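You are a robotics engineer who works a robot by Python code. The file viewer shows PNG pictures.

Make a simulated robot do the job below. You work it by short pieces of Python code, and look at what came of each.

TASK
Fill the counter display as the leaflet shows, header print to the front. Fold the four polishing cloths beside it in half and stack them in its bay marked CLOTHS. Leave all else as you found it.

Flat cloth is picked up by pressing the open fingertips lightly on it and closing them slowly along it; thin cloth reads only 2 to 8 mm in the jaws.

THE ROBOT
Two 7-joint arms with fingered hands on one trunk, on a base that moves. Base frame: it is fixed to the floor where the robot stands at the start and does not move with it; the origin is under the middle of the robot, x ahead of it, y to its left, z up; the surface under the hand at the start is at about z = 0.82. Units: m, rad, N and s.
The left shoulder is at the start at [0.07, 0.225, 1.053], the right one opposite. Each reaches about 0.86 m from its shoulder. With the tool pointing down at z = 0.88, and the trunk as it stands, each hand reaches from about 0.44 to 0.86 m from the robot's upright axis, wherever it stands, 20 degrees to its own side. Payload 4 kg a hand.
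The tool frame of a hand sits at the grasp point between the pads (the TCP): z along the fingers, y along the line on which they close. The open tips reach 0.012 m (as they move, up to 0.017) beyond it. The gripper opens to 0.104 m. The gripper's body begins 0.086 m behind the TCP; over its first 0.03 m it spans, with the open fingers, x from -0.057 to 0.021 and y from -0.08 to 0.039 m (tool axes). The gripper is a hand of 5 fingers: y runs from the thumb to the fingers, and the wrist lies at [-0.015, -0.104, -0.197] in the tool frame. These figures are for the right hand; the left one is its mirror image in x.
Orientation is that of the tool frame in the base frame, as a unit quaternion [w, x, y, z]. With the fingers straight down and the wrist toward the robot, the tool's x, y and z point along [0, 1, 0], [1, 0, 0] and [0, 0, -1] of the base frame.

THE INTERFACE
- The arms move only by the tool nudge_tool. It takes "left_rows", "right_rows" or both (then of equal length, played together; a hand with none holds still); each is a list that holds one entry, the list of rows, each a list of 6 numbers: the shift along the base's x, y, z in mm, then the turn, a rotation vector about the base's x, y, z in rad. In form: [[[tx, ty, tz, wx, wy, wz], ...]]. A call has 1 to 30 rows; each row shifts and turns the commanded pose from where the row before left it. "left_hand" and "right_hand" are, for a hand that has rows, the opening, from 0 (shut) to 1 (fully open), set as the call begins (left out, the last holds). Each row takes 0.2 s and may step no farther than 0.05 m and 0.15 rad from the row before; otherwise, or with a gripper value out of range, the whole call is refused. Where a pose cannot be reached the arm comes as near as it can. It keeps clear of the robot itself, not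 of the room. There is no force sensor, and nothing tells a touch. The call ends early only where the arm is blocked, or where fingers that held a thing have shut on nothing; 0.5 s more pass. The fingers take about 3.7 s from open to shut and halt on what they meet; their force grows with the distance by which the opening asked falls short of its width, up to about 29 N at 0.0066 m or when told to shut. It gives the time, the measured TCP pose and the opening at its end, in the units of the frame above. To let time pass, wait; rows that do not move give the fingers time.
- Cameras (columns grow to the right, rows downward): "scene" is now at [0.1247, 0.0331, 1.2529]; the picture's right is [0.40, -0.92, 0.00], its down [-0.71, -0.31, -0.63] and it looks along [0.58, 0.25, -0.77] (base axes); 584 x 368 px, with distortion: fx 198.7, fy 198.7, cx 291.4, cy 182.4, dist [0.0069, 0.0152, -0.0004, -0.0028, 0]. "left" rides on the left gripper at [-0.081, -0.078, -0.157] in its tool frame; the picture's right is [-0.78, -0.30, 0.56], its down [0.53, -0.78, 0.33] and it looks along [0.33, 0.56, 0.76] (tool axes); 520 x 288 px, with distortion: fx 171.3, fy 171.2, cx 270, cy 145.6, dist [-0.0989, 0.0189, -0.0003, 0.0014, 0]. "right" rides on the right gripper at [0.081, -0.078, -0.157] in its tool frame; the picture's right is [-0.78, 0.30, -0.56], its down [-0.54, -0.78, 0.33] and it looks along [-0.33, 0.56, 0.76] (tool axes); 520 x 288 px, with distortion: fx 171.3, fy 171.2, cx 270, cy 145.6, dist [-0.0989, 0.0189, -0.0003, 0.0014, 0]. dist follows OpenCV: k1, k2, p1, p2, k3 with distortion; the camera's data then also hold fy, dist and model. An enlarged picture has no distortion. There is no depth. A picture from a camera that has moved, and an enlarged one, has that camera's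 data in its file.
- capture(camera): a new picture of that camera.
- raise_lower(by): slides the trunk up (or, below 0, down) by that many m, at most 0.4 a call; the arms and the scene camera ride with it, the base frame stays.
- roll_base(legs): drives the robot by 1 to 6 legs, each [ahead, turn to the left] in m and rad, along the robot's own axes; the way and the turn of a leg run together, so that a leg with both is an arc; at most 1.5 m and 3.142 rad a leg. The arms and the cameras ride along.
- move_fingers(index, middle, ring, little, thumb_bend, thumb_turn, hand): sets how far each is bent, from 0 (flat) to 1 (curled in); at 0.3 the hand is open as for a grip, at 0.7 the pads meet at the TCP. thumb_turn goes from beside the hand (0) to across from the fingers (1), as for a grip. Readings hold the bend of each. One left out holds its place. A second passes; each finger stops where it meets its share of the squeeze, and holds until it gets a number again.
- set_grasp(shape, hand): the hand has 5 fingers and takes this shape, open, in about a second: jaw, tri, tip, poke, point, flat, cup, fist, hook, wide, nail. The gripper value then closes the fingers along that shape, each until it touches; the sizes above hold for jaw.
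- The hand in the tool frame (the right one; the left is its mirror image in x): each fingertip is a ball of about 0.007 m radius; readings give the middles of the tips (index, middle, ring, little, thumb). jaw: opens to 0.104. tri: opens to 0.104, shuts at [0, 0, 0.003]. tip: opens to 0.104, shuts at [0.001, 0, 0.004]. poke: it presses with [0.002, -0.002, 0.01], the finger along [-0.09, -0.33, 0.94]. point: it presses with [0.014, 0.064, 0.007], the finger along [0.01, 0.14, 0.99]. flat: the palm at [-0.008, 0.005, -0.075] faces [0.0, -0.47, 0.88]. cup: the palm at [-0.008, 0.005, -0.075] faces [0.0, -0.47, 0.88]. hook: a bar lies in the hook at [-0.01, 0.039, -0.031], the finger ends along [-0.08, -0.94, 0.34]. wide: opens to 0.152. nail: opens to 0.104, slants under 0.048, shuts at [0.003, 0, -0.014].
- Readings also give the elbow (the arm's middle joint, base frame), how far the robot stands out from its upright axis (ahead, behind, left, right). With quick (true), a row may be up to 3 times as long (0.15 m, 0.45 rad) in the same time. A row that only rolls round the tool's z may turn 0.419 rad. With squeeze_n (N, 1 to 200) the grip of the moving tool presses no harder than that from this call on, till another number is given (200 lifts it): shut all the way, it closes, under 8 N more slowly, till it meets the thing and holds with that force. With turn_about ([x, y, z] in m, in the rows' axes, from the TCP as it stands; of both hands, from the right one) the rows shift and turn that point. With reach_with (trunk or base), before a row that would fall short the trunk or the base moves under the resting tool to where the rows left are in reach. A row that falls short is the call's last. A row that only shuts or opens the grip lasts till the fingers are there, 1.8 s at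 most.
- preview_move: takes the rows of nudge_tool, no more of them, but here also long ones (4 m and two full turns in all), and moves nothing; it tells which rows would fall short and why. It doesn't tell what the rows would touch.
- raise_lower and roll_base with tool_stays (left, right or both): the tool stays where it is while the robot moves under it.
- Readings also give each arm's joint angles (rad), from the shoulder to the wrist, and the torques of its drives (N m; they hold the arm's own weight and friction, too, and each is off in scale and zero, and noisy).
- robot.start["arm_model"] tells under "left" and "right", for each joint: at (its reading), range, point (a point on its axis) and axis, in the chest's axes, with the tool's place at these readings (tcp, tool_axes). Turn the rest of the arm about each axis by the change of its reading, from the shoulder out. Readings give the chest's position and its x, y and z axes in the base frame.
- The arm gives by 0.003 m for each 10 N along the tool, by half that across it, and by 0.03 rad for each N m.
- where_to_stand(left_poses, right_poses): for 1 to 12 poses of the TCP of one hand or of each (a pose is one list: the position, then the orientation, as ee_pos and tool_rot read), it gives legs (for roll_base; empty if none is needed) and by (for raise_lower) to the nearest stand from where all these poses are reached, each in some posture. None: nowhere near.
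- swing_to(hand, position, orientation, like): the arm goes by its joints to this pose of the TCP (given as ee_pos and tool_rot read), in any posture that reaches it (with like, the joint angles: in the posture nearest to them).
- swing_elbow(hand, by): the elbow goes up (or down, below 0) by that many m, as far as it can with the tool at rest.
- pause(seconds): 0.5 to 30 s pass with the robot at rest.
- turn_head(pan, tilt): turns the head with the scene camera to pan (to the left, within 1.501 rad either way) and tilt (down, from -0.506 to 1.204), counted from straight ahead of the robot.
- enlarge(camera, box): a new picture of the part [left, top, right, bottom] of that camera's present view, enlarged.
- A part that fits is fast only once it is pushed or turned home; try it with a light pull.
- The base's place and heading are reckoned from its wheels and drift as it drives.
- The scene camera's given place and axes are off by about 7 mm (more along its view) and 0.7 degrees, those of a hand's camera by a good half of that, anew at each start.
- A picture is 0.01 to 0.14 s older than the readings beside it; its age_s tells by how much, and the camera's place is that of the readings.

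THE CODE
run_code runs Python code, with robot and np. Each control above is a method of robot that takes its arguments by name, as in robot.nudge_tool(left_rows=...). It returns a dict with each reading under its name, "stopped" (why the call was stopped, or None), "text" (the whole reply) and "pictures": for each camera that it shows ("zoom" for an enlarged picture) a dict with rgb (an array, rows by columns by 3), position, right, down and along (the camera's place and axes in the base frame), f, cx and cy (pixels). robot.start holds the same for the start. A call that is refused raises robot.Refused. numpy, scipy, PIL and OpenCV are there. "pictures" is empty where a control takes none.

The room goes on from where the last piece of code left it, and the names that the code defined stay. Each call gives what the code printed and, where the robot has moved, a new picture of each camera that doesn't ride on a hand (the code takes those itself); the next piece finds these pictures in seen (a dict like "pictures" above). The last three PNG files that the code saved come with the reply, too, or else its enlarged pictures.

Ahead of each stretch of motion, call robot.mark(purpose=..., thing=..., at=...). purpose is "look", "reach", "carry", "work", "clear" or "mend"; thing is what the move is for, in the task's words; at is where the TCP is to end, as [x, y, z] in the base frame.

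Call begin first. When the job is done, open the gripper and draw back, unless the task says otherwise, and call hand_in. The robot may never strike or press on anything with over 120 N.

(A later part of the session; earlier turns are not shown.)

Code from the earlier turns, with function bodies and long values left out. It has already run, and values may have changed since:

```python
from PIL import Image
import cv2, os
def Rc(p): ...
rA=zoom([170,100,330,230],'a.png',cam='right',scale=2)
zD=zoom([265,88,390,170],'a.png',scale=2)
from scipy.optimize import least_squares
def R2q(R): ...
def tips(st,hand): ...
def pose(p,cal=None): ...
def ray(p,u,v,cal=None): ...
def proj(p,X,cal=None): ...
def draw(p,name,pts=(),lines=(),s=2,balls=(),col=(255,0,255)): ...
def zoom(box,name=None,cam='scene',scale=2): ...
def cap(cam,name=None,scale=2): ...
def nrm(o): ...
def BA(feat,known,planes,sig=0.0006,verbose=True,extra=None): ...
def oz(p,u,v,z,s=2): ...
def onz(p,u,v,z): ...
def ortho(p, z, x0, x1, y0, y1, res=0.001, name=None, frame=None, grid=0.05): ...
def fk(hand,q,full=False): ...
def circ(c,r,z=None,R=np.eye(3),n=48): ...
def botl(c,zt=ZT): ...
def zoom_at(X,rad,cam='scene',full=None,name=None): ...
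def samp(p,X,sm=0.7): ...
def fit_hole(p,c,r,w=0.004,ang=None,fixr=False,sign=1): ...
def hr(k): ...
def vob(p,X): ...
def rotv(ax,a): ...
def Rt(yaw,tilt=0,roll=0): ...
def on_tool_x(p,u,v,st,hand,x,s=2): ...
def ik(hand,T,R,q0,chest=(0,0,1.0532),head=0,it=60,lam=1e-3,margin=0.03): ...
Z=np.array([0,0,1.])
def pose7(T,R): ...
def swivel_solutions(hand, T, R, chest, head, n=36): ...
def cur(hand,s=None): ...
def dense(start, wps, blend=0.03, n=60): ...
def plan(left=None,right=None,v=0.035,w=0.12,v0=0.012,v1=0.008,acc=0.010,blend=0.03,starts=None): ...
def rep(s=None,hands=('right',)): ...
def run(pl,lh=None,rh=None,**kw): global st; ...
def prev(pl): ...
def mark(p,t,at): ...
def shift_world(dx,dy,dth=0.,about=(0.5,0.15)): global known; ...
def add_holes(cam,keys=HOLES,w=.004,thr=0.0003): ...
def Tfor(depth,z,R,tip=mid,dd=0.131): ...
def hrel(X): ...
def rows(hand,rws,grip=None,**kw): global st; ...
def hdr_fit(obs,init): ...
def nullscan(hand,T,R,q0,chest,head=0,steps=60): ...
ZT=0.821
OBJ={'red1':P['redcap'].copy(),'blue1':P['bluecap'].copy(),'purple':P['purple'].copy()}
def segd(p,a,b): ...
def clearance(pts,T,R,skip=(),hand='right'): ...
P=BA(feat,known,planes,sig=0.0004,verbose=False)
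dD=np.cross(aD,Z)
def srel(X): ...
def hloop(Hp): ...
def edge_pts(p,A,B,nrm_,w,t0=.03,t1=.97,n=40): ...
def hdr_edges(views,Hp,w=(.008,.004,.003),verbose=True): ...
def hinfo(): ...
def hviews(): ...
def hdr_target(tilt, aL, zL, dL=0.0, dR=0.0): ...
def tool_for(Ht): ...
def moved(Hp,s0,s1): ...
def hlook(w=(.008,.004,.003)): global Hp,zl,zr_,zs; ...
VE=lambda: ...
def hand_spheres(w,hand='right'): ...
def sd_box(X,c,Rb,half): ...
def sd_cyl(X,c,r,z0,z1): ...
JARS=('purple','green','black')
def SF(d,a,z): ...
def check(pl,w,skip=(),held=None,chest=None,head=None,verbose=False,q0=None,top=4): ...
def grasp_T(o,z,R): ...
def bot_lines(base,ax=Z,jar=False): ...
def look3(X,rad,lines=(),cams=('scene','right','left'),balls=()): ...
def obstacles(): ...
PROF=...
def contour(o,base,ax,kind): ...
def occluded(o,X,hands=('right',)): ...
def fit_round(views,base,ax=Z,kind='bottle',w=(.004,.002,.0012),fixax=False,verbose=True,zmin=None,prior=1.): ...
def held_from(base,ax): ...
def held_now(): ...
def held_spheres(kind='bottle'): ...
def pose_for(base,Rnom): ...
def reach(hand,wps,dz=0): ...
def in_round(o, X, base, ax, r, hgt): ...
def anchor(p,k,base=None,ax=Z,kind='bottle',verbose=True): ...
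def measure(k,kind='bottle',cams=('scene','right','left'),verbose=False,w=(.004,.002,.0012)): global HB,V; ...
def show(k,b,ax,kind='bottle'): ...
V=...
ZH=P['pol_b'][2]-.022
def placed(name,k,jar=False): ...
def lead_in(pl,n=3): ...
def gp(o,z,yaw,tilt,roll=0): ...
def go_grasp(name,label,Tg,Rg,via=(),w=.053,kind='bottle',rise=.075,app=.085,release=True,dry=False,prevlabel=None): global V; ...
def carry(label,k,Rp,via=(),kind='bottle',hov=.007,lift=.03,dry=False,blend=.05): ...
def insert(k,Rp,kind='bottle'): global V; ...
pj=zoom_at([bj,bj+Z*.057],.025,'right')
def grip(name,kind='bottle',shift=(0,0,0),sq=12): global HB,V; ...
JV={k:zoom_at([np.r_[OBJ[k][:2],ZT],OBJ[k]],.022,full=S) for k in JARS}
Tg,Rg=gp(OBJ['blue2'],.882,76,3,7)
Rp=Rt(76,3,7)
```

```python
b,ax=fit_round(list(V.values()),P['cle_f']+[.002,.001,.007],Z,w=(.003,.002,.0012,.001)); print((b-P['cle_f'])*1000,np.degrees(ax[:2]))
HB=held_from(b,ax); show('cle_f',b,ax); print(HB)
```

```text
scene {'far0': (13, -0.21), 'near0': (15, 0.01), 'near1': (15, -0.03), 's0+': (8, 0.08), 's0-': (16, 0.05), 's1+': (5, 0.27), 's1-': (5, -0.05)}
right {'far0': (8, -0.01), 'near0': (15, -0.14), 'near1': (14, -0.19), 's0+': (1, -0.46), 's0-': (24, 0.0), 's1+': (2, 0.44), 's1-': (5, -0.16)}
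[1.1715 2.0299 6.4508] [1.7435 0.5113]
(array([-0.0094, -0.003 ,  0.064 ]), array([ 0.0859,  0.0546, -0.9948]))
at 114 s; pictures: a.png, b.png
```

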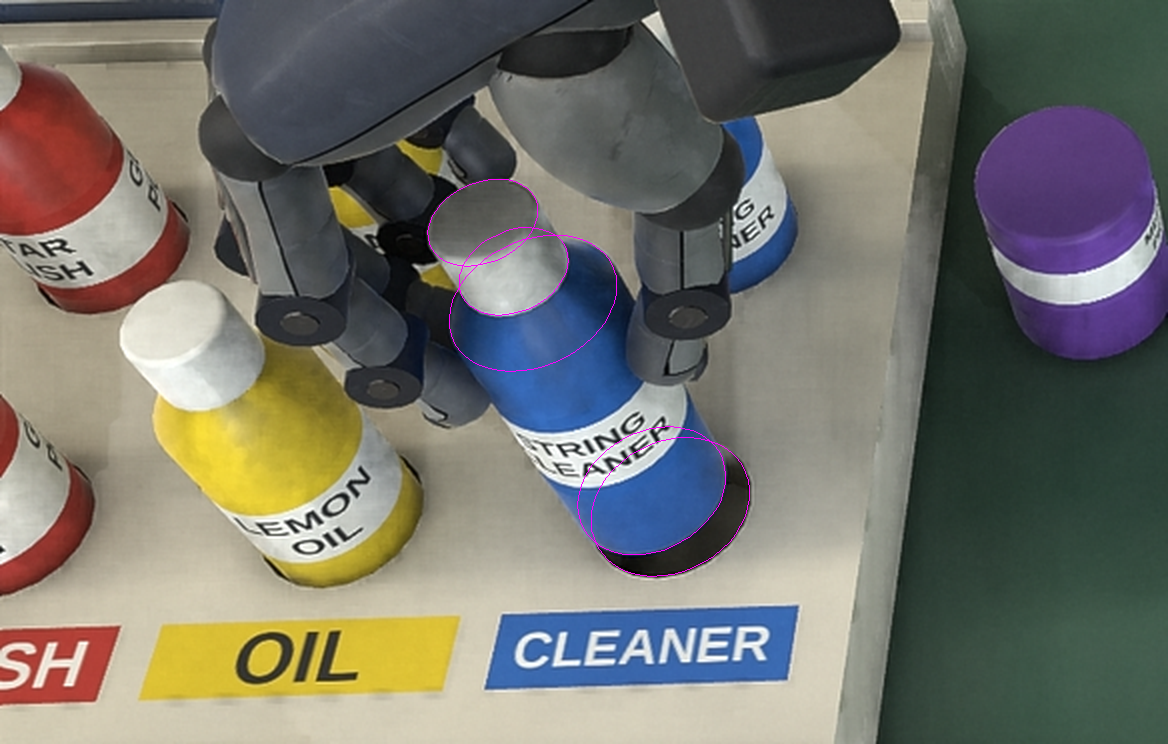

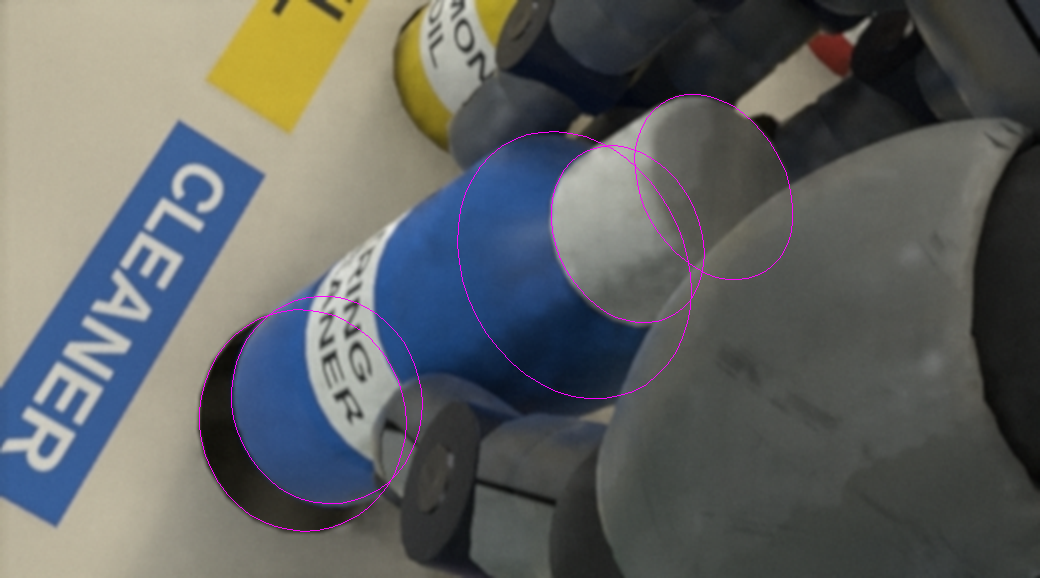

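```python
insert('cle_f',Rp); rep(); placed('blue2','cle_f'); os.replace('a.png','d.png')
def jar_fit(sets,r0=.02,h0=.054):
    # sets: name -> views ; standing on ZT; fit centre of each, common radius and height
    names=list(sets); C={k:np.r_[OBJ[k][:2],ZT] for k in names}; r,hh,rl=r0,h0,r0+.0003
    for ww in(.006,.003,.002,.0012):
        def prof(r,hh,rl): PROF['jar']=dict(sides=[(r,.004,.036)],near=[(r-.0003,.0004)],far=[(rl,hh-.0004)])
        prof(r,hh,rl); ob=[]
        for k in names:
            for p in sets[k]:
                o=pose(p)[0]; X,Tn,lab=contour(o,C[k],Z,'jar'); D=X-o;D/=np.linalg.norm(D,axis=1)[:,None]; N=np.cross(D,Tn);N/=np.linalg.norm(N,axis=1)[:,None]
                s=np.linspace(-ww,ww,41); I=samp(p,X[:,None]+N[:,None]*s[None,:,None],sm=1.0); g=np.linalg.norm(np.gradient(I,axis=1),axis=2); ok=~np.isnan(g).any(1)
                kk=(np.nan_to_num(g)*np.exp(-.5*(s/ww)**2)).argmax(1); ok&=(kk>0)&(kk<40); ob.append((k,o,X+N*s[kk][:,None],N,ok))
        def f(x):
            prof(r+x[0],hh+x[1],rl+x[2]); return np.concatenate([(((contour(o,C[k]+np.r_[x[3+2*names.index(k):5+2*names.index(k)],0],Z,'jar')[0]-E)*N).sum(1)*1000)[ok] for k,o,E,N,ok in ob])
        x=least_squares(f,np.zeros(3+2*len(names)),x_scale=.002,loss='cauchy',f_scale=.3).x
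        r+=x[0];hh+=x[1];rl+=x[2]
        for i,k in enumerate(names): C[k]=C[k]+np.r_[x[3+2*i:5+2*i],0]
    prof(r,hh,rl); return C,r,hh,rl
C,rj,hj,rl=jar_fit({'green':[JV['green']],'purple':[JV['purple'],zD,rA],'black':[JV['black'],pj]}); print(C,rj,hj,rl,{k:OBJ[k] for k in JARS})
_bl=bot_lines
def bot_lines(base,ax=Z,jar=False):
    if not jar: return _bl(base,ax)
    ax=np.array(ax,float); u=np.cross(ax,[0,1,0]);u/=np.linalg.norm(u); Rb=np.c_[u,np.cross(ax,u),ax]
    return [circ(np.array(base)+ax*z,r,R=Rb) for r,z in [(rj,.0004),(rl,hj-.0004)]]
draw(JV['black'],'a.png',lines=bot_lines(C['black'],jar=True)+bot_lines(C['green'],jar=True)); draw(JV['purple'],'b.png',lines=bot_lines(C['purple'],jar=True)); Image.open('d.png').save('c.png')
```

```text
right rows 7 err mm [-0.5 -0.5  1.4] deg [-0.02  0.06  0.19]
right tcp [0.5147 0.0722 0.8973] w 0.0254 elbow [0.46, -0.339, 1.175] q [1.628, 0.408, -1.878, 1.855, 1.539, -0.578, 0.138]
t 115.9 stopped None chest [0.0808, 0.0002, 1.1628] base [0.0797, 0.0038, 0.002]
{'green': array([ 0.7945, -0.2885,  0.821 ]), 'purple': array([ 0.5628, -0.034 ,  0.821 ]), 'black': array([ 0.9384, -0.146 ,  0.821 ])} 0.02099976965378731 0.053863968019598765 0.02020897898720917 {'purple': array([ 0.5617, -0.0329,  0.8782]), 'green': array([ 0.7871, -0.2856,  0.878 ]), 'black': array([ 0.9357, -0.1463,  0.878 ])}
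at 116 s; pictures: scene, a.png, b.png, c.png
```

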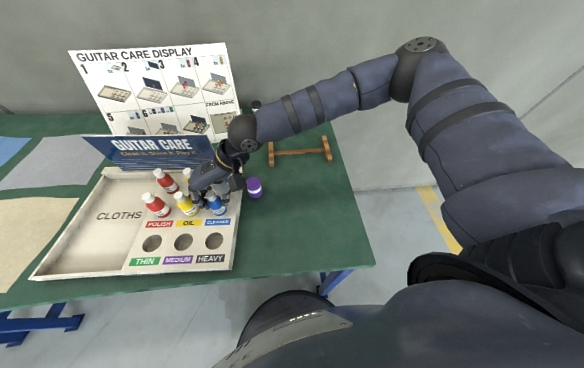

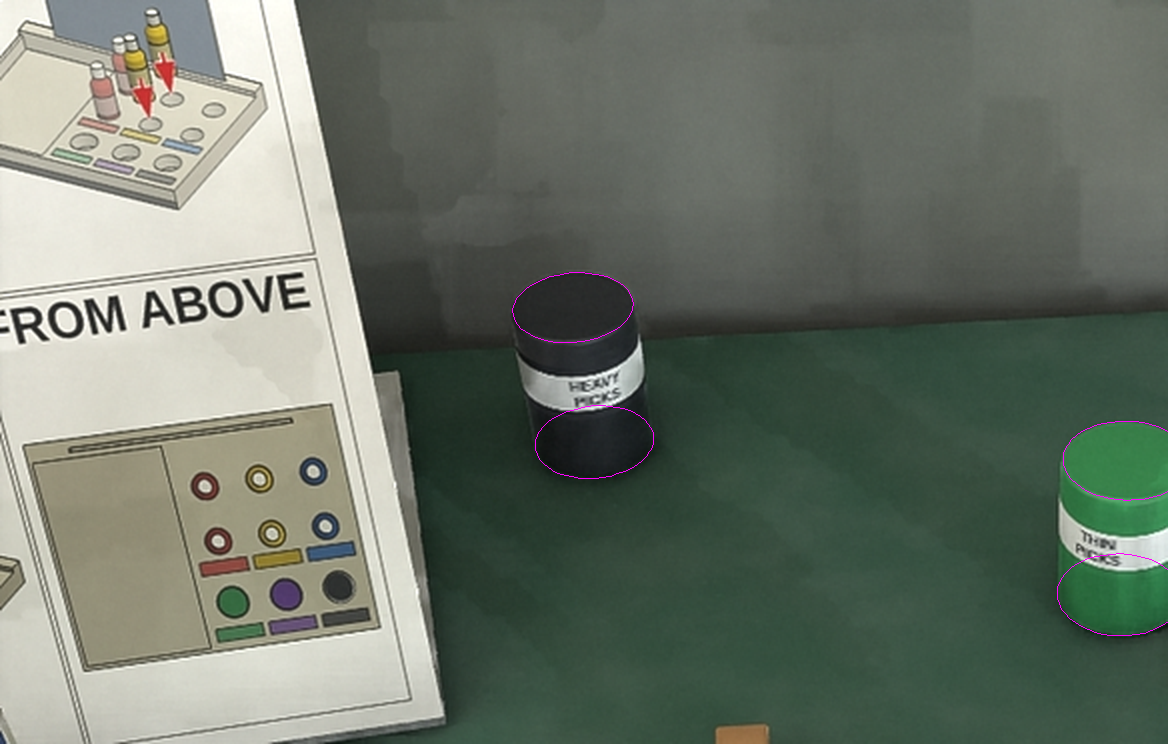

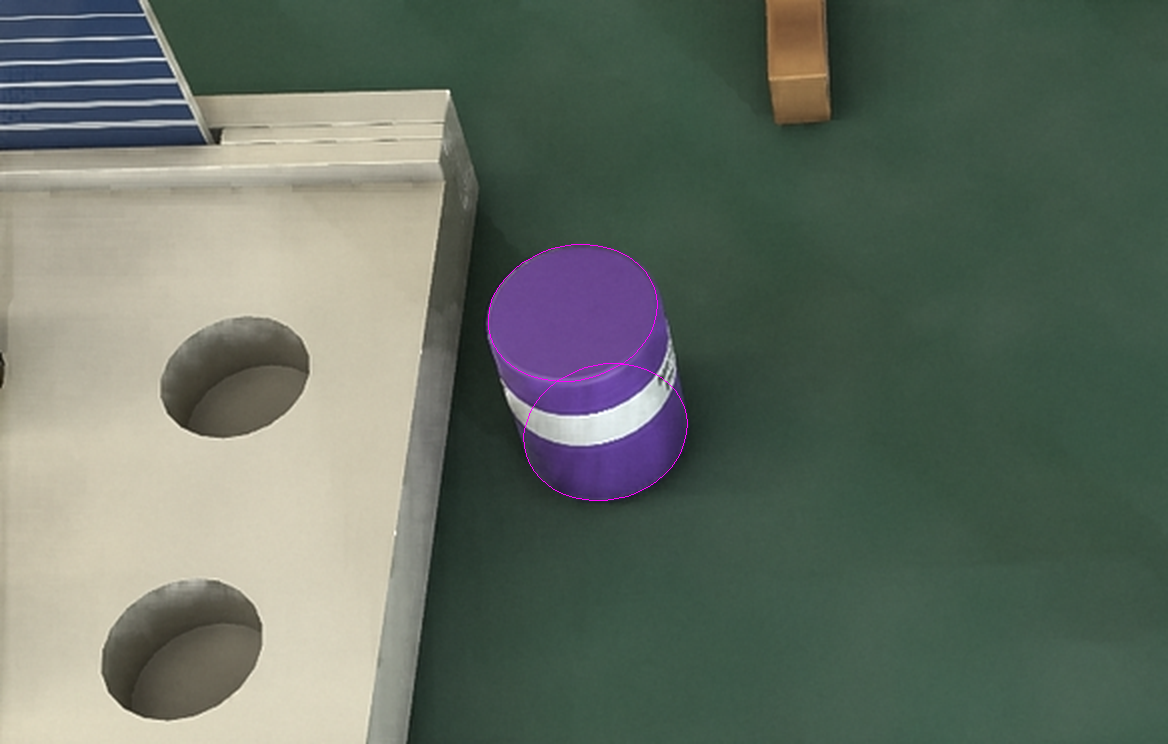

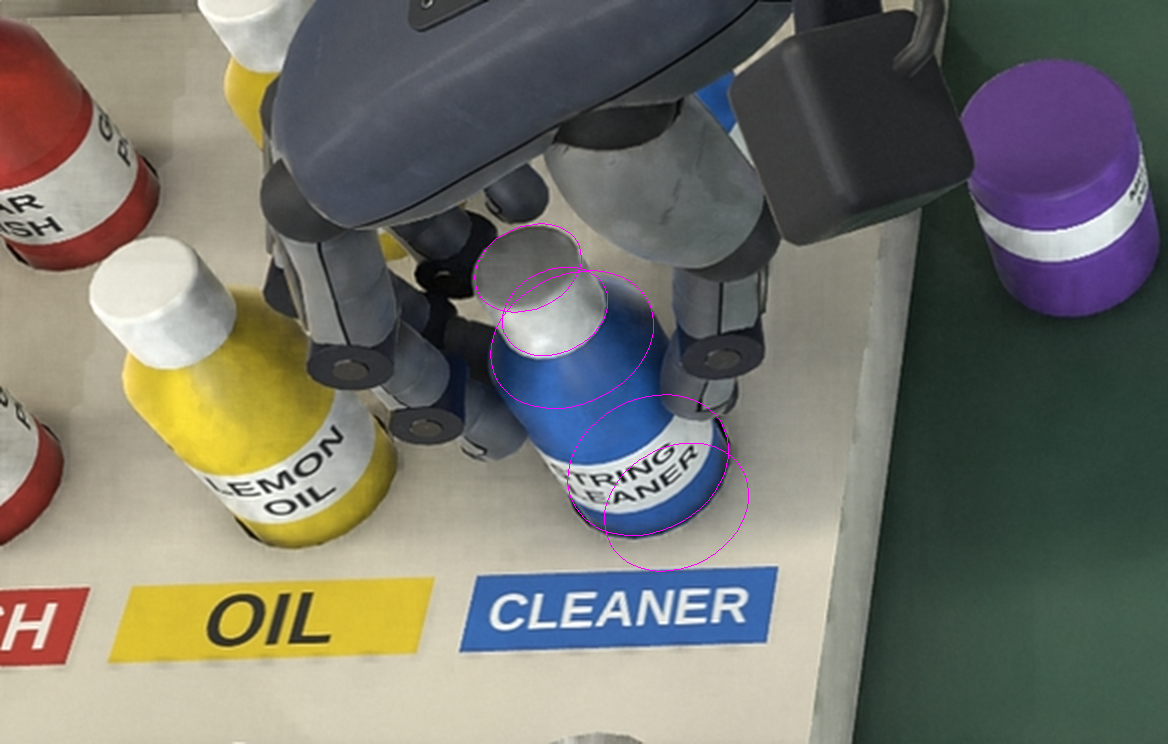

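```python
PROF['jar']=dict(sides=[(.0207,.004,.050)],near=[(.0204,.0004)],far=[(.0203,.0535)]); rj=.0207; rl=.0204; hj=.054
for k in JARS: OBJ[k]=np.r_[C[k][:2],ZT+.054]
def placed(name,k,jar=False): OBJ[name]=np.r_[P[k][:2],ZH+(.054 if jar else .105)]
Tg,Rg=gp(OBJ['purple'],.865,58,2)
go_grasp('purple','purple jar',Tg,Rg,dry=True,w=.054,kind='jar',app=.095)
for k in('med','thin','heavy'):
  for yaw in(-8,5,20):
    Tp,Rp_=gp(P[k],.8755,yaw,2); print(k,yaw,reach('right',[(Tp+Z*.1,Rp_),(Tp,Rp_)])); check(plan(right=[(Tp,Rp_)],starts={'right':(Tp+Z*.08,Rp_)}),.056,top=2)
```

```text
right n 13 ik err 0.0002 q end [ 1.65  0.65 -1.99  1.97  1.12 -0.58  0.55] elbow [ 0.42 -0.41  1.18]
[(0.002, 'r', 'blue2', 0, 12), (0.006, 'r', 'deck', 13, 0), (0.006, 'r', 'purple', 13, 48), (0.008, 'r', 'yel1', 3, 17), (0.022, 'r', 'rail', 13, 25)]
every row is in reach
med -8 ok
right n 5 ik err 0.0002 q end [ 1.51 -0.3  -1.81  1.69  0.92 -1.74  2.15] elbow [ 0.46 -0.11  1.14]
[(0.013, 'r', 'deck', 5, 48), (0.014, 'r', 'yel1', 5, 20)]
med 5 ok
right n 5 ik err 0.0 q end [ 1.55 -0.24 -1.83  1.78  0.86 -1.6   2.01] elbow [ 0.47 -0.13  1.15]
[(0.009, 'r', 'yel1', 5, 32), (0.013, 'r', 'deck', 5, 48)]
med 20 ok
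right n 5 ik err 0.0002 q end [ 1.58 -0.16 -1.86  1.86  0.81 -1.41  1.83] elbow [ 0.47 -0.16  1.16]
[(0.008, 'r', 'yel1', 5, 40), (0.013, 'r', 'deck', 5, 48)]
thin -8 row 1: the arm would meet the robot's body; short by 0.016 m and 0.122 rad; no clear posture re
right n 5 ik err 0.0239 q end [ 1.19 -0.37 -1.57  1.44  0.54 -1.82  1.81] elbow [ 0.43 -0.09  1.05]
[(0.013, 'r', 'deck', 5, 48), (0.014, 'r', 'red2', 5, 20)]
thin 5 row 1: the arm would meet the robot's body; short by 0.004 m and 0.017 rad; no clear posture re
right n 5 ik err 0.0037 q end [ 1.19 -0.37 -1.57  1.45  0.52 -1.73  1.62] elbow [ 0.43 -0.09  1.05]
[(0.009, 'r', 'red2', 5, 32), (0.013, 'r', 'deck', 5, 48)]
thin 20 ok
right n 5 ik err 0.0002 q end [ 1.58 -0.34 -1.86  1.54  0.89 -1.31  1.72] elbow [ 0.46 -0.1   1.16]
[(0.008, 'r', 'red2', 4, 39), (0.013, 'r', 'deck', 5, 48)]
heavy -8 ok
right n 5 ik err 0.0 q end [ 1.49 -0.13 -1.82  1.99  0.88 -1.83  2.26] elbow [ 0.47 -0.16  1.13]
[(0.013, 'r', 'deck', 5, 48), (0.014, 'r', 'blue2', 5, 20)]
heavy 5 ok
right n 5 ik err 0.0 q end [ 1.54 -0.07 -1.85  2.06  0.81 -1.69  2.1 ] elbow [ 0.48 -0.18  1.15]
[(0.009, 'r', 'blue2', 5, 32), (0.013, 'r', 'deck', 5, 48)]
heavy 20 ok
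right n 5 ik err 0.0002 q end [ 1.57  0.02 -1.88  2.13  0.74 -1.49  1.9 ] elbow [ 0.48 -0.21  1.16]
[(0.008, 'r', 'blue2', 5, 40), (0.013, 'r', 'deck', 5, 48)]
at 116 s; pictures: scene
```

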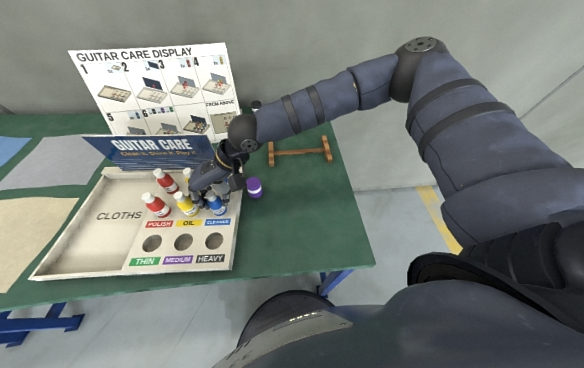

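```python
go_grasp('purple','purple jar (medium picks)',Tg,Rg,w=.055,kind='jar',app=.095,prevlabel='blue bottle (string cleaner)')
```

```text
right n 13 ik err 0.0002 q end [ 1.65  0.65 -1.99  1.97  1.12 -0.58  0.55] elbow [ 0.42 -0.41  1.18]
[(0.002, 'r', 'blue2', 0, 12), (0.006, 'r', 'deck', 13, 0), (0.006, 'r', 'purple', 12, 48), (0.008, 'r', 'yel1', 3, 17), (0.022, 'r', 'rail', 13, 25)]
every row is in reach
right rows 10 err mm [-0.1  0.2 -0.8] deg [ 0.16  0.05 -0.05]
right tcp [ 0.5605 -0.0326  0.8682] w 0.053 elbow [0.423, -0.411, 1.172] q [1.637, 0.651, -1.977, 1.97, 1.114, -0.585, 0.55]
t 119.7 stopped None chest [0.0812, -0.0, 1.1621] base [0.0797, 0.0038, 0.002]
at 120 s; pictures: scene, a.png, b.png
```

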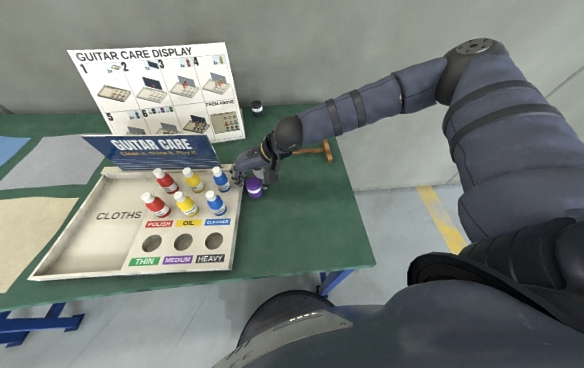

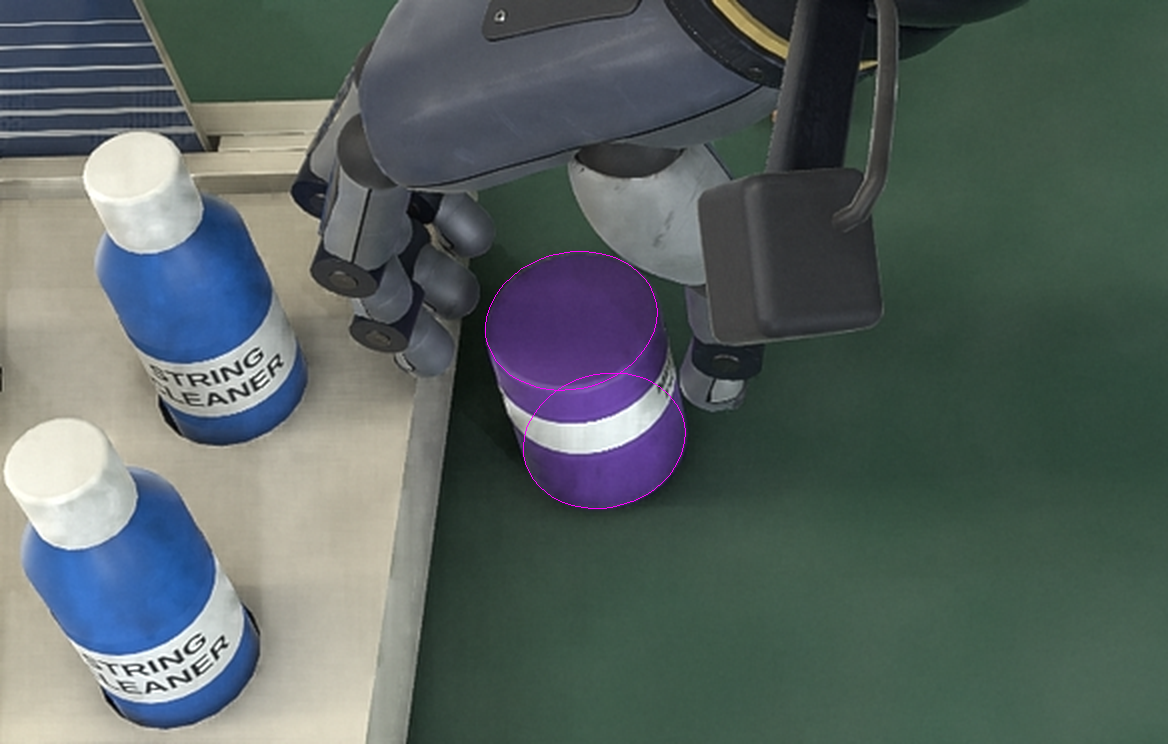

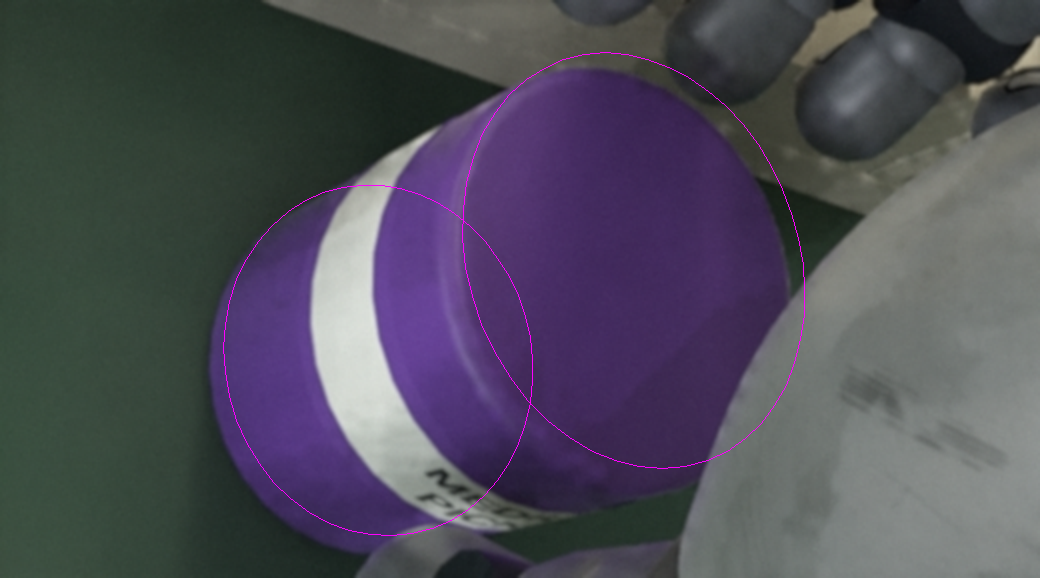

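```python
grip('purple','jar',shift=(-1.2,-1.0,0),sq=10)
Rp=Rt(-2,2)
def carry(label,k,Rp,via=(),kind='bottle',hov=.007,lift=.03,dry=False,blend=.05):
    T,R=cur('right')
    pl=plan(right=[(T+Z*lift,R)]+list(via)+[pose_for(P[k]+Z*hov,Rp)],blend=blend,v=.04,v1=.005,acc=.007)
    check(pl,.028 if kind=='bottle' else .036,held=held_spheres(kind),top=5,skip=('deck',))
    t=robot.preview_move(right_rows=[pl['right']['rows'][:30].tolist()])['text'].split('\n')[0]; print(t)
    if dry or not t.startswith('every'): return False
    mark('carry',label,pose_for(np.r_[P[k][:2],ZH],Rp)[0]); run(pl); rep()
    b,ax=measure(k,kind,w=(.0035,.0025,.0015,.001),verbose=True); show(k,b,ax,kind); return True
carry('purple jar (medium picks)','med',Rp,kind='jar',lift=.04,via=[pose_for(SF(-.20,-.085,.895),Rt(42,2)),pose_for(SF(-.25,0,.895),Rt(20,2)),pose_for(P['med']+Z*.04-dD*.008,Rp)])
```

```text
w 0.0348 [[0.0063, 0.0243, 0.0041], [-0.0104, 0.0262, 0.0043], [-0.0272, 0.0199, 0.0001], [-0.0419, 0.0222, -0.0112], [-0.0001, -0.0255, 0.0035]]
in hand: change [-1.8 -0.2  1. ] tilt [0.2 0.9]
right n 15 ik err 0.0002 q end [ 1.55 -0.26 -1.75  1.76  0.9  -1.74  2.06] elbow [ 0.46 -0.12  1.15]
[(0.021, 'r', 'yel1', 15, 28), (0.026, 'r', 'blue2', 7, 28), (0.027, 'r', 'rail', 0, 28), (0.027, 'r', 'blue1', 0, 20), (0.061, 'r', 'red2', 15, 5)]
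every row is in reach
right rows 15 err mm [ 1.   0.2 -0.6] deg [-0.25  0.14 -0.03]
right tcp [0.4643 0.1724 0.9068] w 0.0343 elbow [0.463, -0.128, 1.12] q [1.443, -0.243, -1.688, 1.761, 0.801, -1.819, 1.986]
t 124.5 stopped None chest [0.0812, 0.0004, 1.1627] base [0.0797, 0.0037, 0.002]
scene hole off mm [-0.01  0.35] n 46 e 0.06 True
right hole off mm [-1.47  0.97] n 39 e 0.07 True
scene {'near0': (15, 0.02), 's0+': (6, -0.05)}
right {'far0': (7, -0.05), 'near0': (14, -0.07), 's0-': (16, -0.03)}
views ['scene', 'right'] foot-hole mm [ 3.5 -1.4  5.6] tilt deg [-0.7 -0.5] change [ 2.5 -1.4 -0.8]
at 125 s; pictures: scene, a.png, b.png
```

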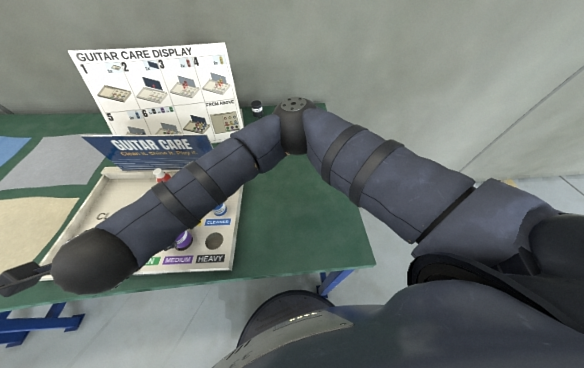

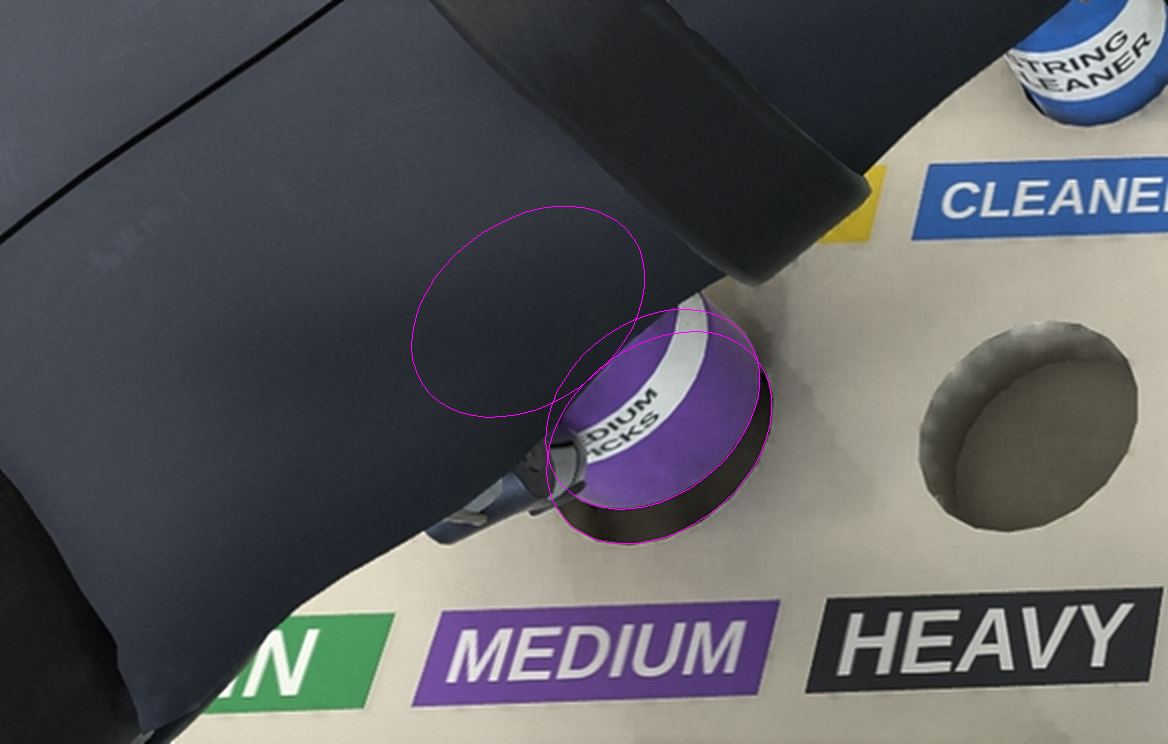

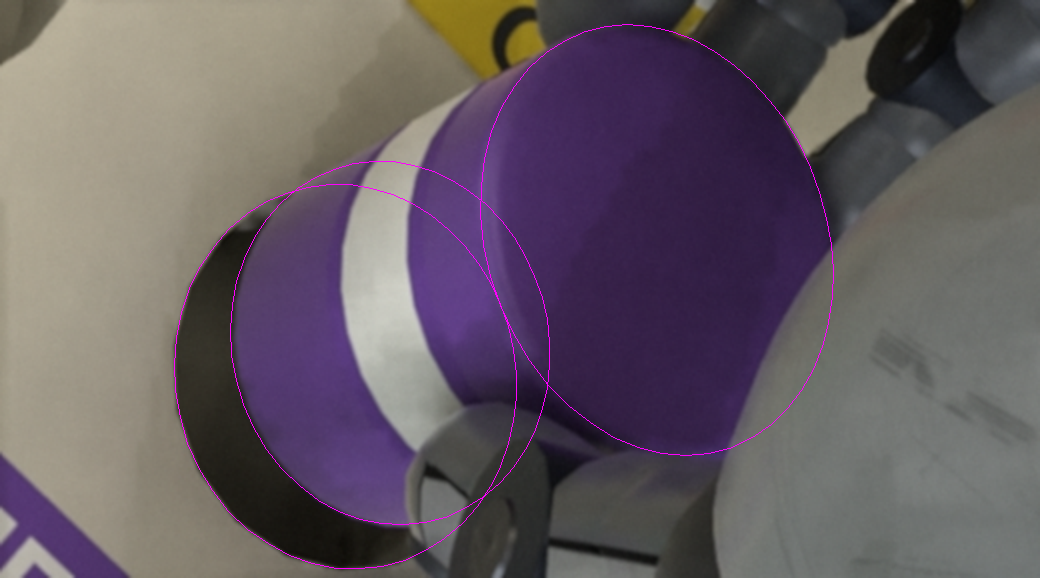

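```python
insert('med',Rp,'jar'); rep(); placed('purple','med',True)
Tg,Rg=gp(OBJ['green'],.865,-8,3)
VIA=[(SF(-.20,-.08,.975),Rt(-5,3))]
go_grasp('green','green jar',Tg,Rg,via=VIA,dry=True,w=.055,kind='jar',app=.08,rise=.085)
```

```text
right rows 7 err mm [-0.4 -0.3  0.7] deg [ 0.23 -0.08 -0.03]
right tcp [0.461  0.1739 0.8795] w 0.0346 elbow [0.454, -0.129, 1.075] q [1.293, -0.237, -1.674, 1.733, 0.66, -1.855, 1.916]
t 126.4 stopped None chest [0.0809, 0.0003, 1.1638] base [0.0797, 0.0037, 0.002]
right n 25 ik err 0.0002 q end [ 1.41  0.71 -1.62  1.25  0.95 -0.89  0.93] elbow [ 0.41 -0.43  1.12]
[(-0.003, 'r', 'purple', 0, 0), (0.006, 'r', 'green', 24, 48), (0.013, 'r', 'deck', 3, 48), (0.014, 'r', 'yel1', 3, 32), (0.032, 'r', 'blue2', 8, 12)]
every row is in reach
at 126 s; pictures: scene, a.png, b.png, c.png
```

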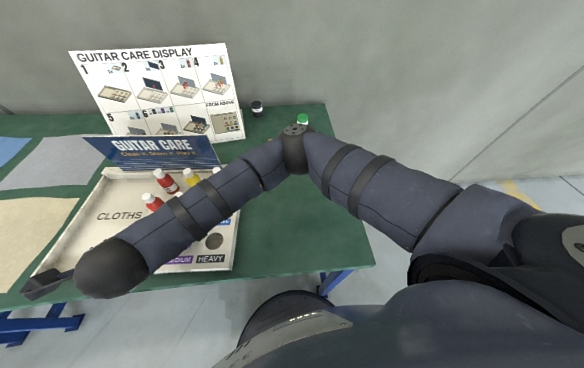

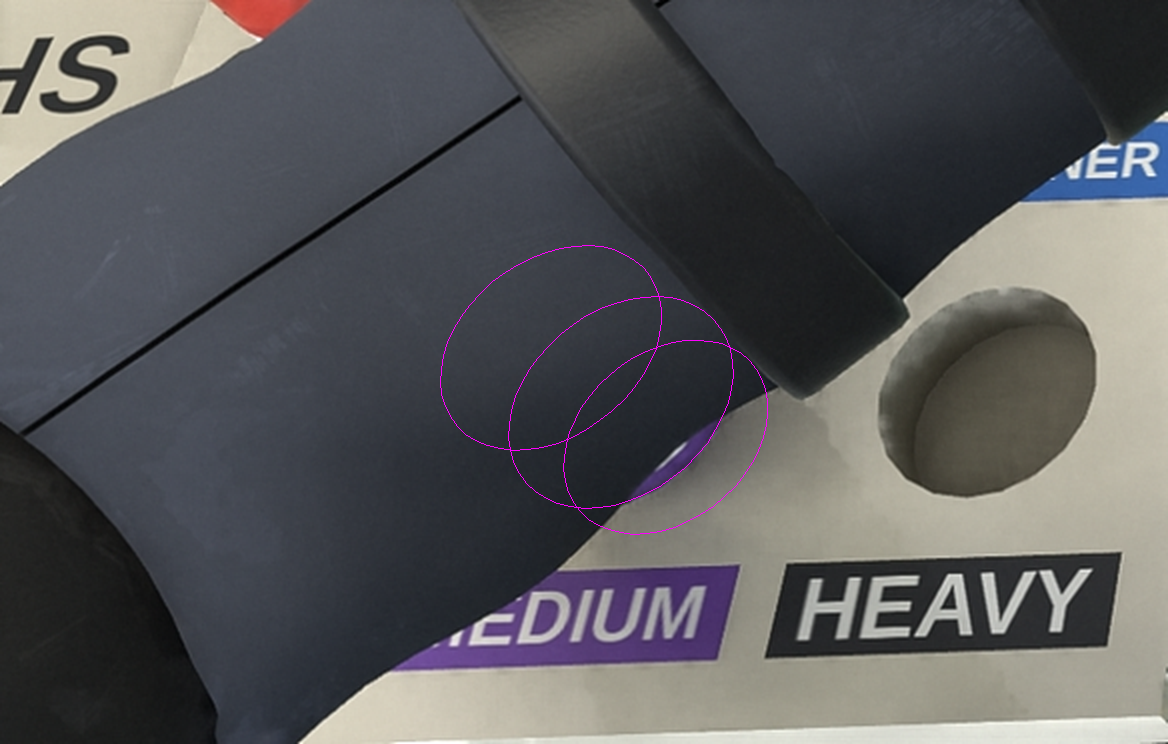

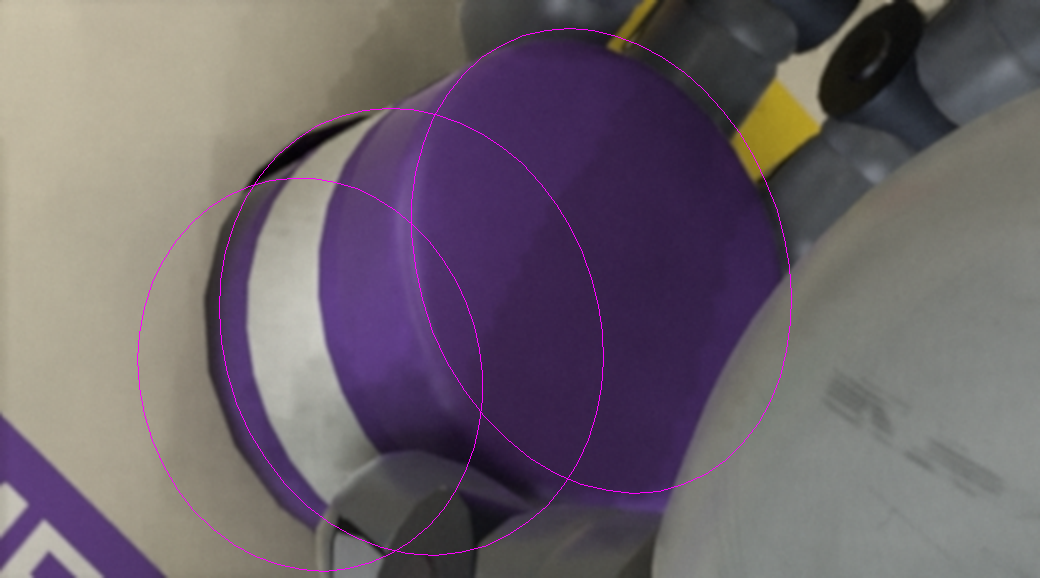

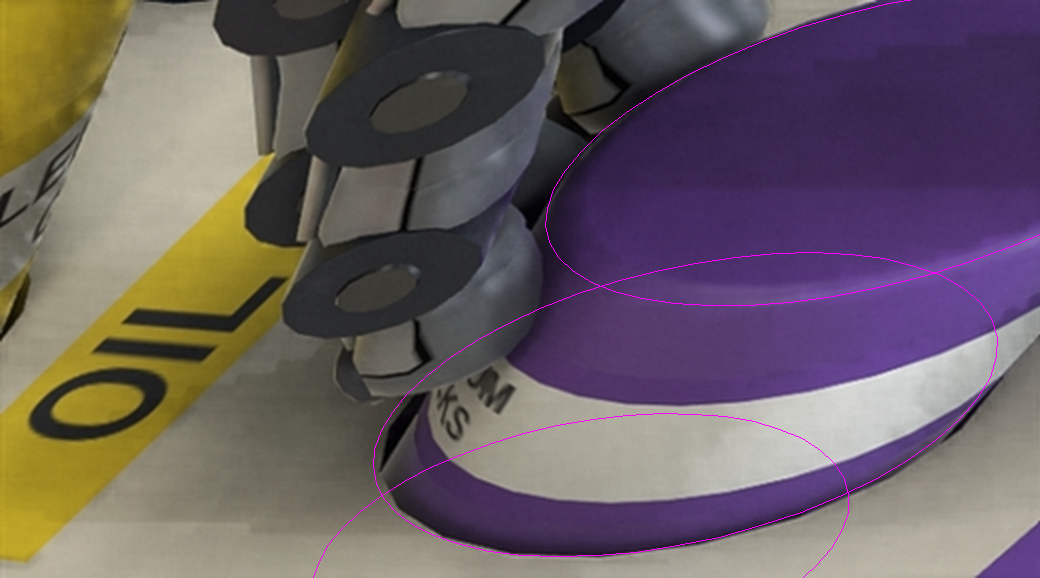

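```python
go_grasp('green','green jar (thin picks)',Tg,Rg,via=[(SF(-.15,-.05,.975),Rt(-4,3))],w=.056,kind='jar',app=.075,rise=.09,prevlabel='purple jar (medium picks)')
```

```text
right n 25 ik err 0.0002 q end [ 1.32  0.71 -1.47  1.25  0.89 -0.94  0.88] elbow [ 0.41 -0.43  1.1 ]
[(-0.003, 'r', 'purple', 0, 0), (0.007, 'r', 'green', 25, 48), (0.013, 'r', 'deck', 3, 48), (0.014, 'r', 'yel1', 3, 32), (0.027, 'r', 'blue2', 9, 12)]
every row is in reach
right rows 22 err mm [ 0.4 -0.3 -0.7] deg [-0.19  0.17  0.29]
right tcp [ 0.7951 -0.2863  0.8683] w 0.0554 elbow [0.413, -0.425, 1.137] q [1.48, 0.705, -1.752, 1.25, 1.0, -0.836, 0.97]
t 132.3 stopped None chest [0.0814, 0.0, 1.1646] base [0.0797, 0.0037, 0.002]
at 132 s; pictures: scene, a.png, b.png
```

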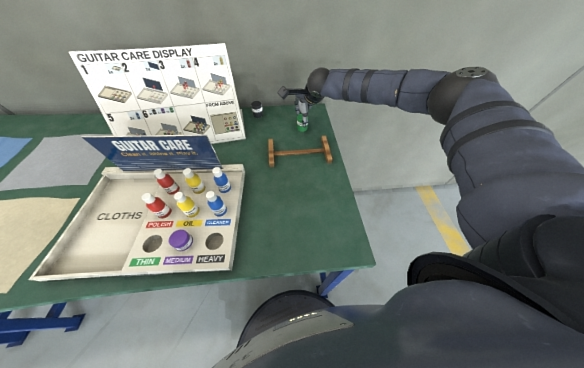

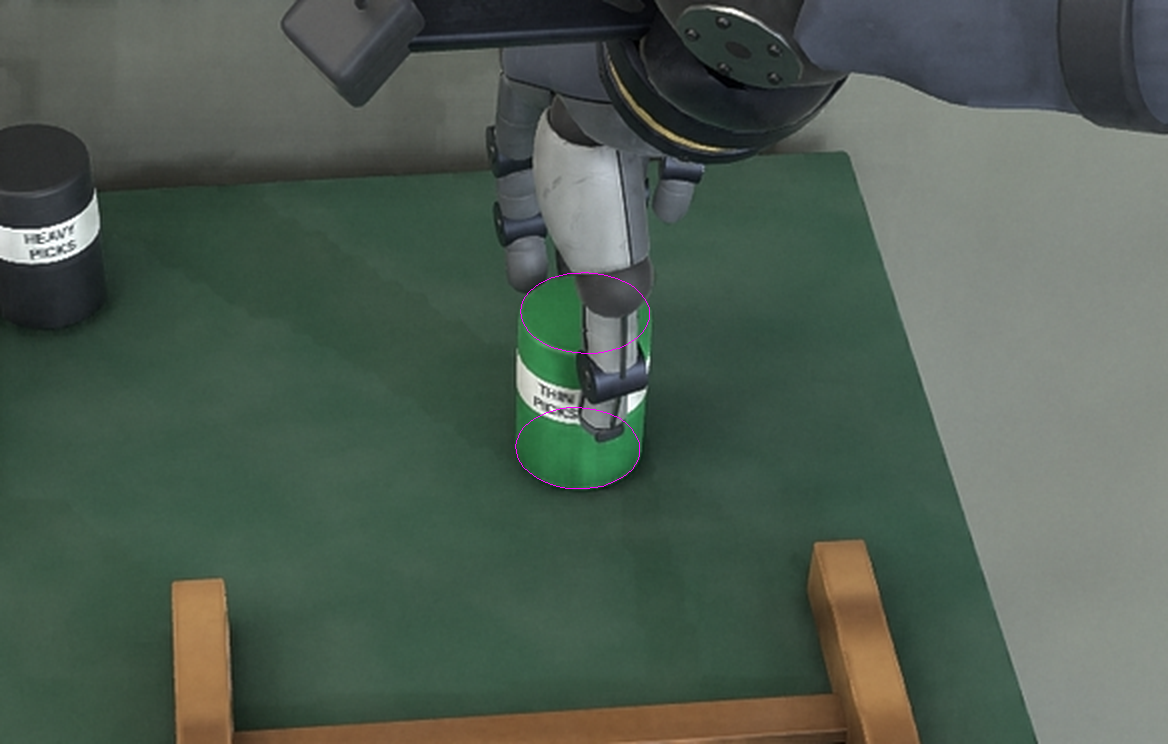

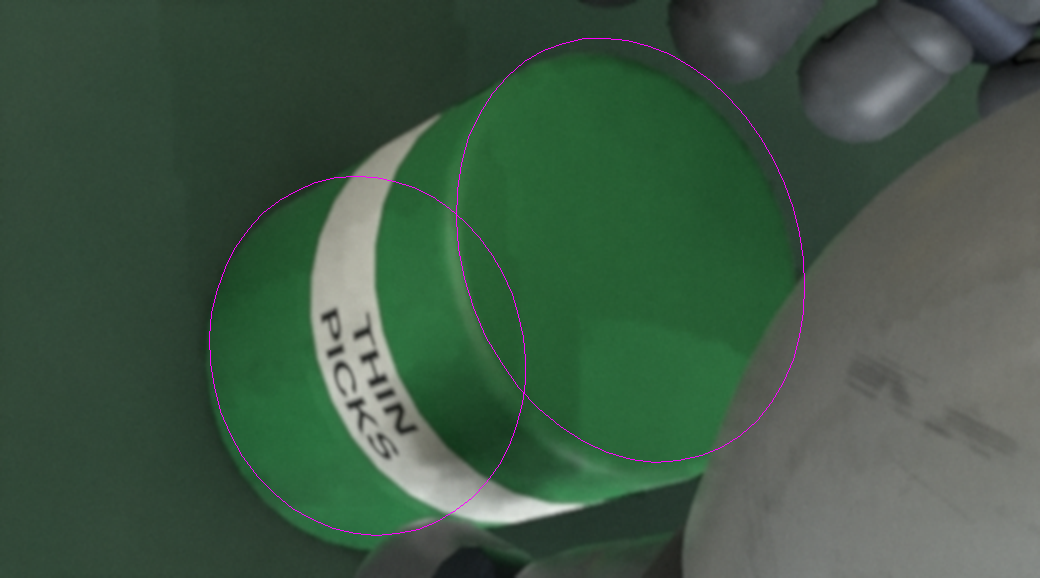

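```python
for yaw in(25,35,45,55):
    Tp,Rp_=gp(P['thin'],.8785,yaw,3); check(plan(right=[(Tp,Rp_)],starts={'right':(Tp+Z*.08,Rp_)}),.055,top=3,q0={'right':[1.58,-.34,-1.86,1.54,.89,-1.31,1.72]})
grip('green','jar',shift=(-1.0,0,0),sq=10)
Rp=Rt(45,3)
carry('green jar (thin picks)','thin',Rp,kind='jar',lift=.04,via=[pose_for(SF(-.13,-.09,.955),Rt(15,3)),pose_for(SF(-.24,.1365,.955),Rp)],blend=.06)
```

```text
right n 5 ik err 0.0 q end [ 1.59 -0.31 -1.87  1.58  0.86 -1.26  1.67] elbow [ 0.46 -0.11  1.17]
[(0.007, 'r', 'red2', 5, 40), (0.016, 'r', 'deck', 5, 48), (0.029, 'r', 'purple', 5, 50)]
right n 5 ik err 0.0001 q end [ 1.6  -0.26 -1.87  1.61  0.85 -1.13  1.53] elbow [ 0.47 -0.12  1.17]
[(0.007, 'r', 'red2', 5, 40), (0.016, 'r', 'deck', 5, 48), (0.023, 'r', 'purple', 5, 50)]
right n 5 ik err 0.0002 q end [ 1.6  -0.21 -1.87  1.63  0.86 -1.    1.36] elbow [ 0.47 -0.14  1.17]
[(0.01, 'r', 'red2', 5, 40), (0.016, 'r', 'deck', 5, 48), (0.017, 'r', 'purple', 5, 50)]
right n 5 ik err 0.0001 q end [ 1.6  -0.17 -1.88  1.62  0.92 -0.86  1.16] elbow [ 0.47 -0.15  1.17]
[(0.013, 'r', 'purple', 5, 50), (0.016, 'r', 'deck', 5, 48), (0.017, 'r', 'red2', 5, 40)]
w 0.0348 [[0.0056, 0.0238, 0.0043], [-0.0109, 0.0263, 0.004], [-0.0267, 0.0208, 0.0004], [-0.0423, 0.0223, -0.0124], [-0.0002, -0.0252, 0.0032]]
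in hand: change [-0.3  0.6  0.9] tilt [-0.3  0.4]
right n 23 ik err 0.0002 q end [ 1.55 -0.17 -1.75  1.64  0.88 -1.1   1.25] elbow [ 0.47 -0.15  1.15]
[(0.013, 'r', 'red2', 23, 36), (0.016, 'r', 'blue2', 14, 'arm/held13'), (0.03, 'r', 'purple', 23, 48), (0.032, 'r', 'yel1', 16, 'arm/held13'), (0.052, 'r', 'wallF', 23, 'arm/held13')]
every row is in reach
right rows 23 err mm [-0.4  0.7 -0.1] deg [ 0.23  0.21 -0.06]
right tcp [0.4867 0.2434 0.9073] w 0.0343 elbow [0.468, -0.155, 1.106] q [1.398, -0.157, -1.62, 1.637, 0.787, -1.215, 1.133]
t 138.8 stopped None chest [0.081, 0.0002, 1.1627] base [0.0797, 0.0037, 0.002]
scene hole off mm [0.01 0.23] n 46 e 0.05 True
right hole off mm [-1.73 -0.06] n 33 e 0.05 True
left hole off mm [-0.55 -0.06] n 45 e 0.06 True
scene {'near0': (15, -0.01), 's0+': (6, 0.16), 's0-': (12, -0.19)}
right {'far0': (8, -0.04), 'near0': (14, -0.12), 's0-': (14, -0.03)}
left {'far0': (6, -0.07), 'near0': (15, -0.08), 's0+': (16, -0.06), 's0-': (6, 0.27)}
views ['scene', 'right', 'left'] foot-hole mm [1.5 0.1 5.9] tilt deg [ 1.2 -0.5] change [ 2.1 -0.8 -1. ]
at 139 s; pictures: scene, a.png, b.png, c.png
```

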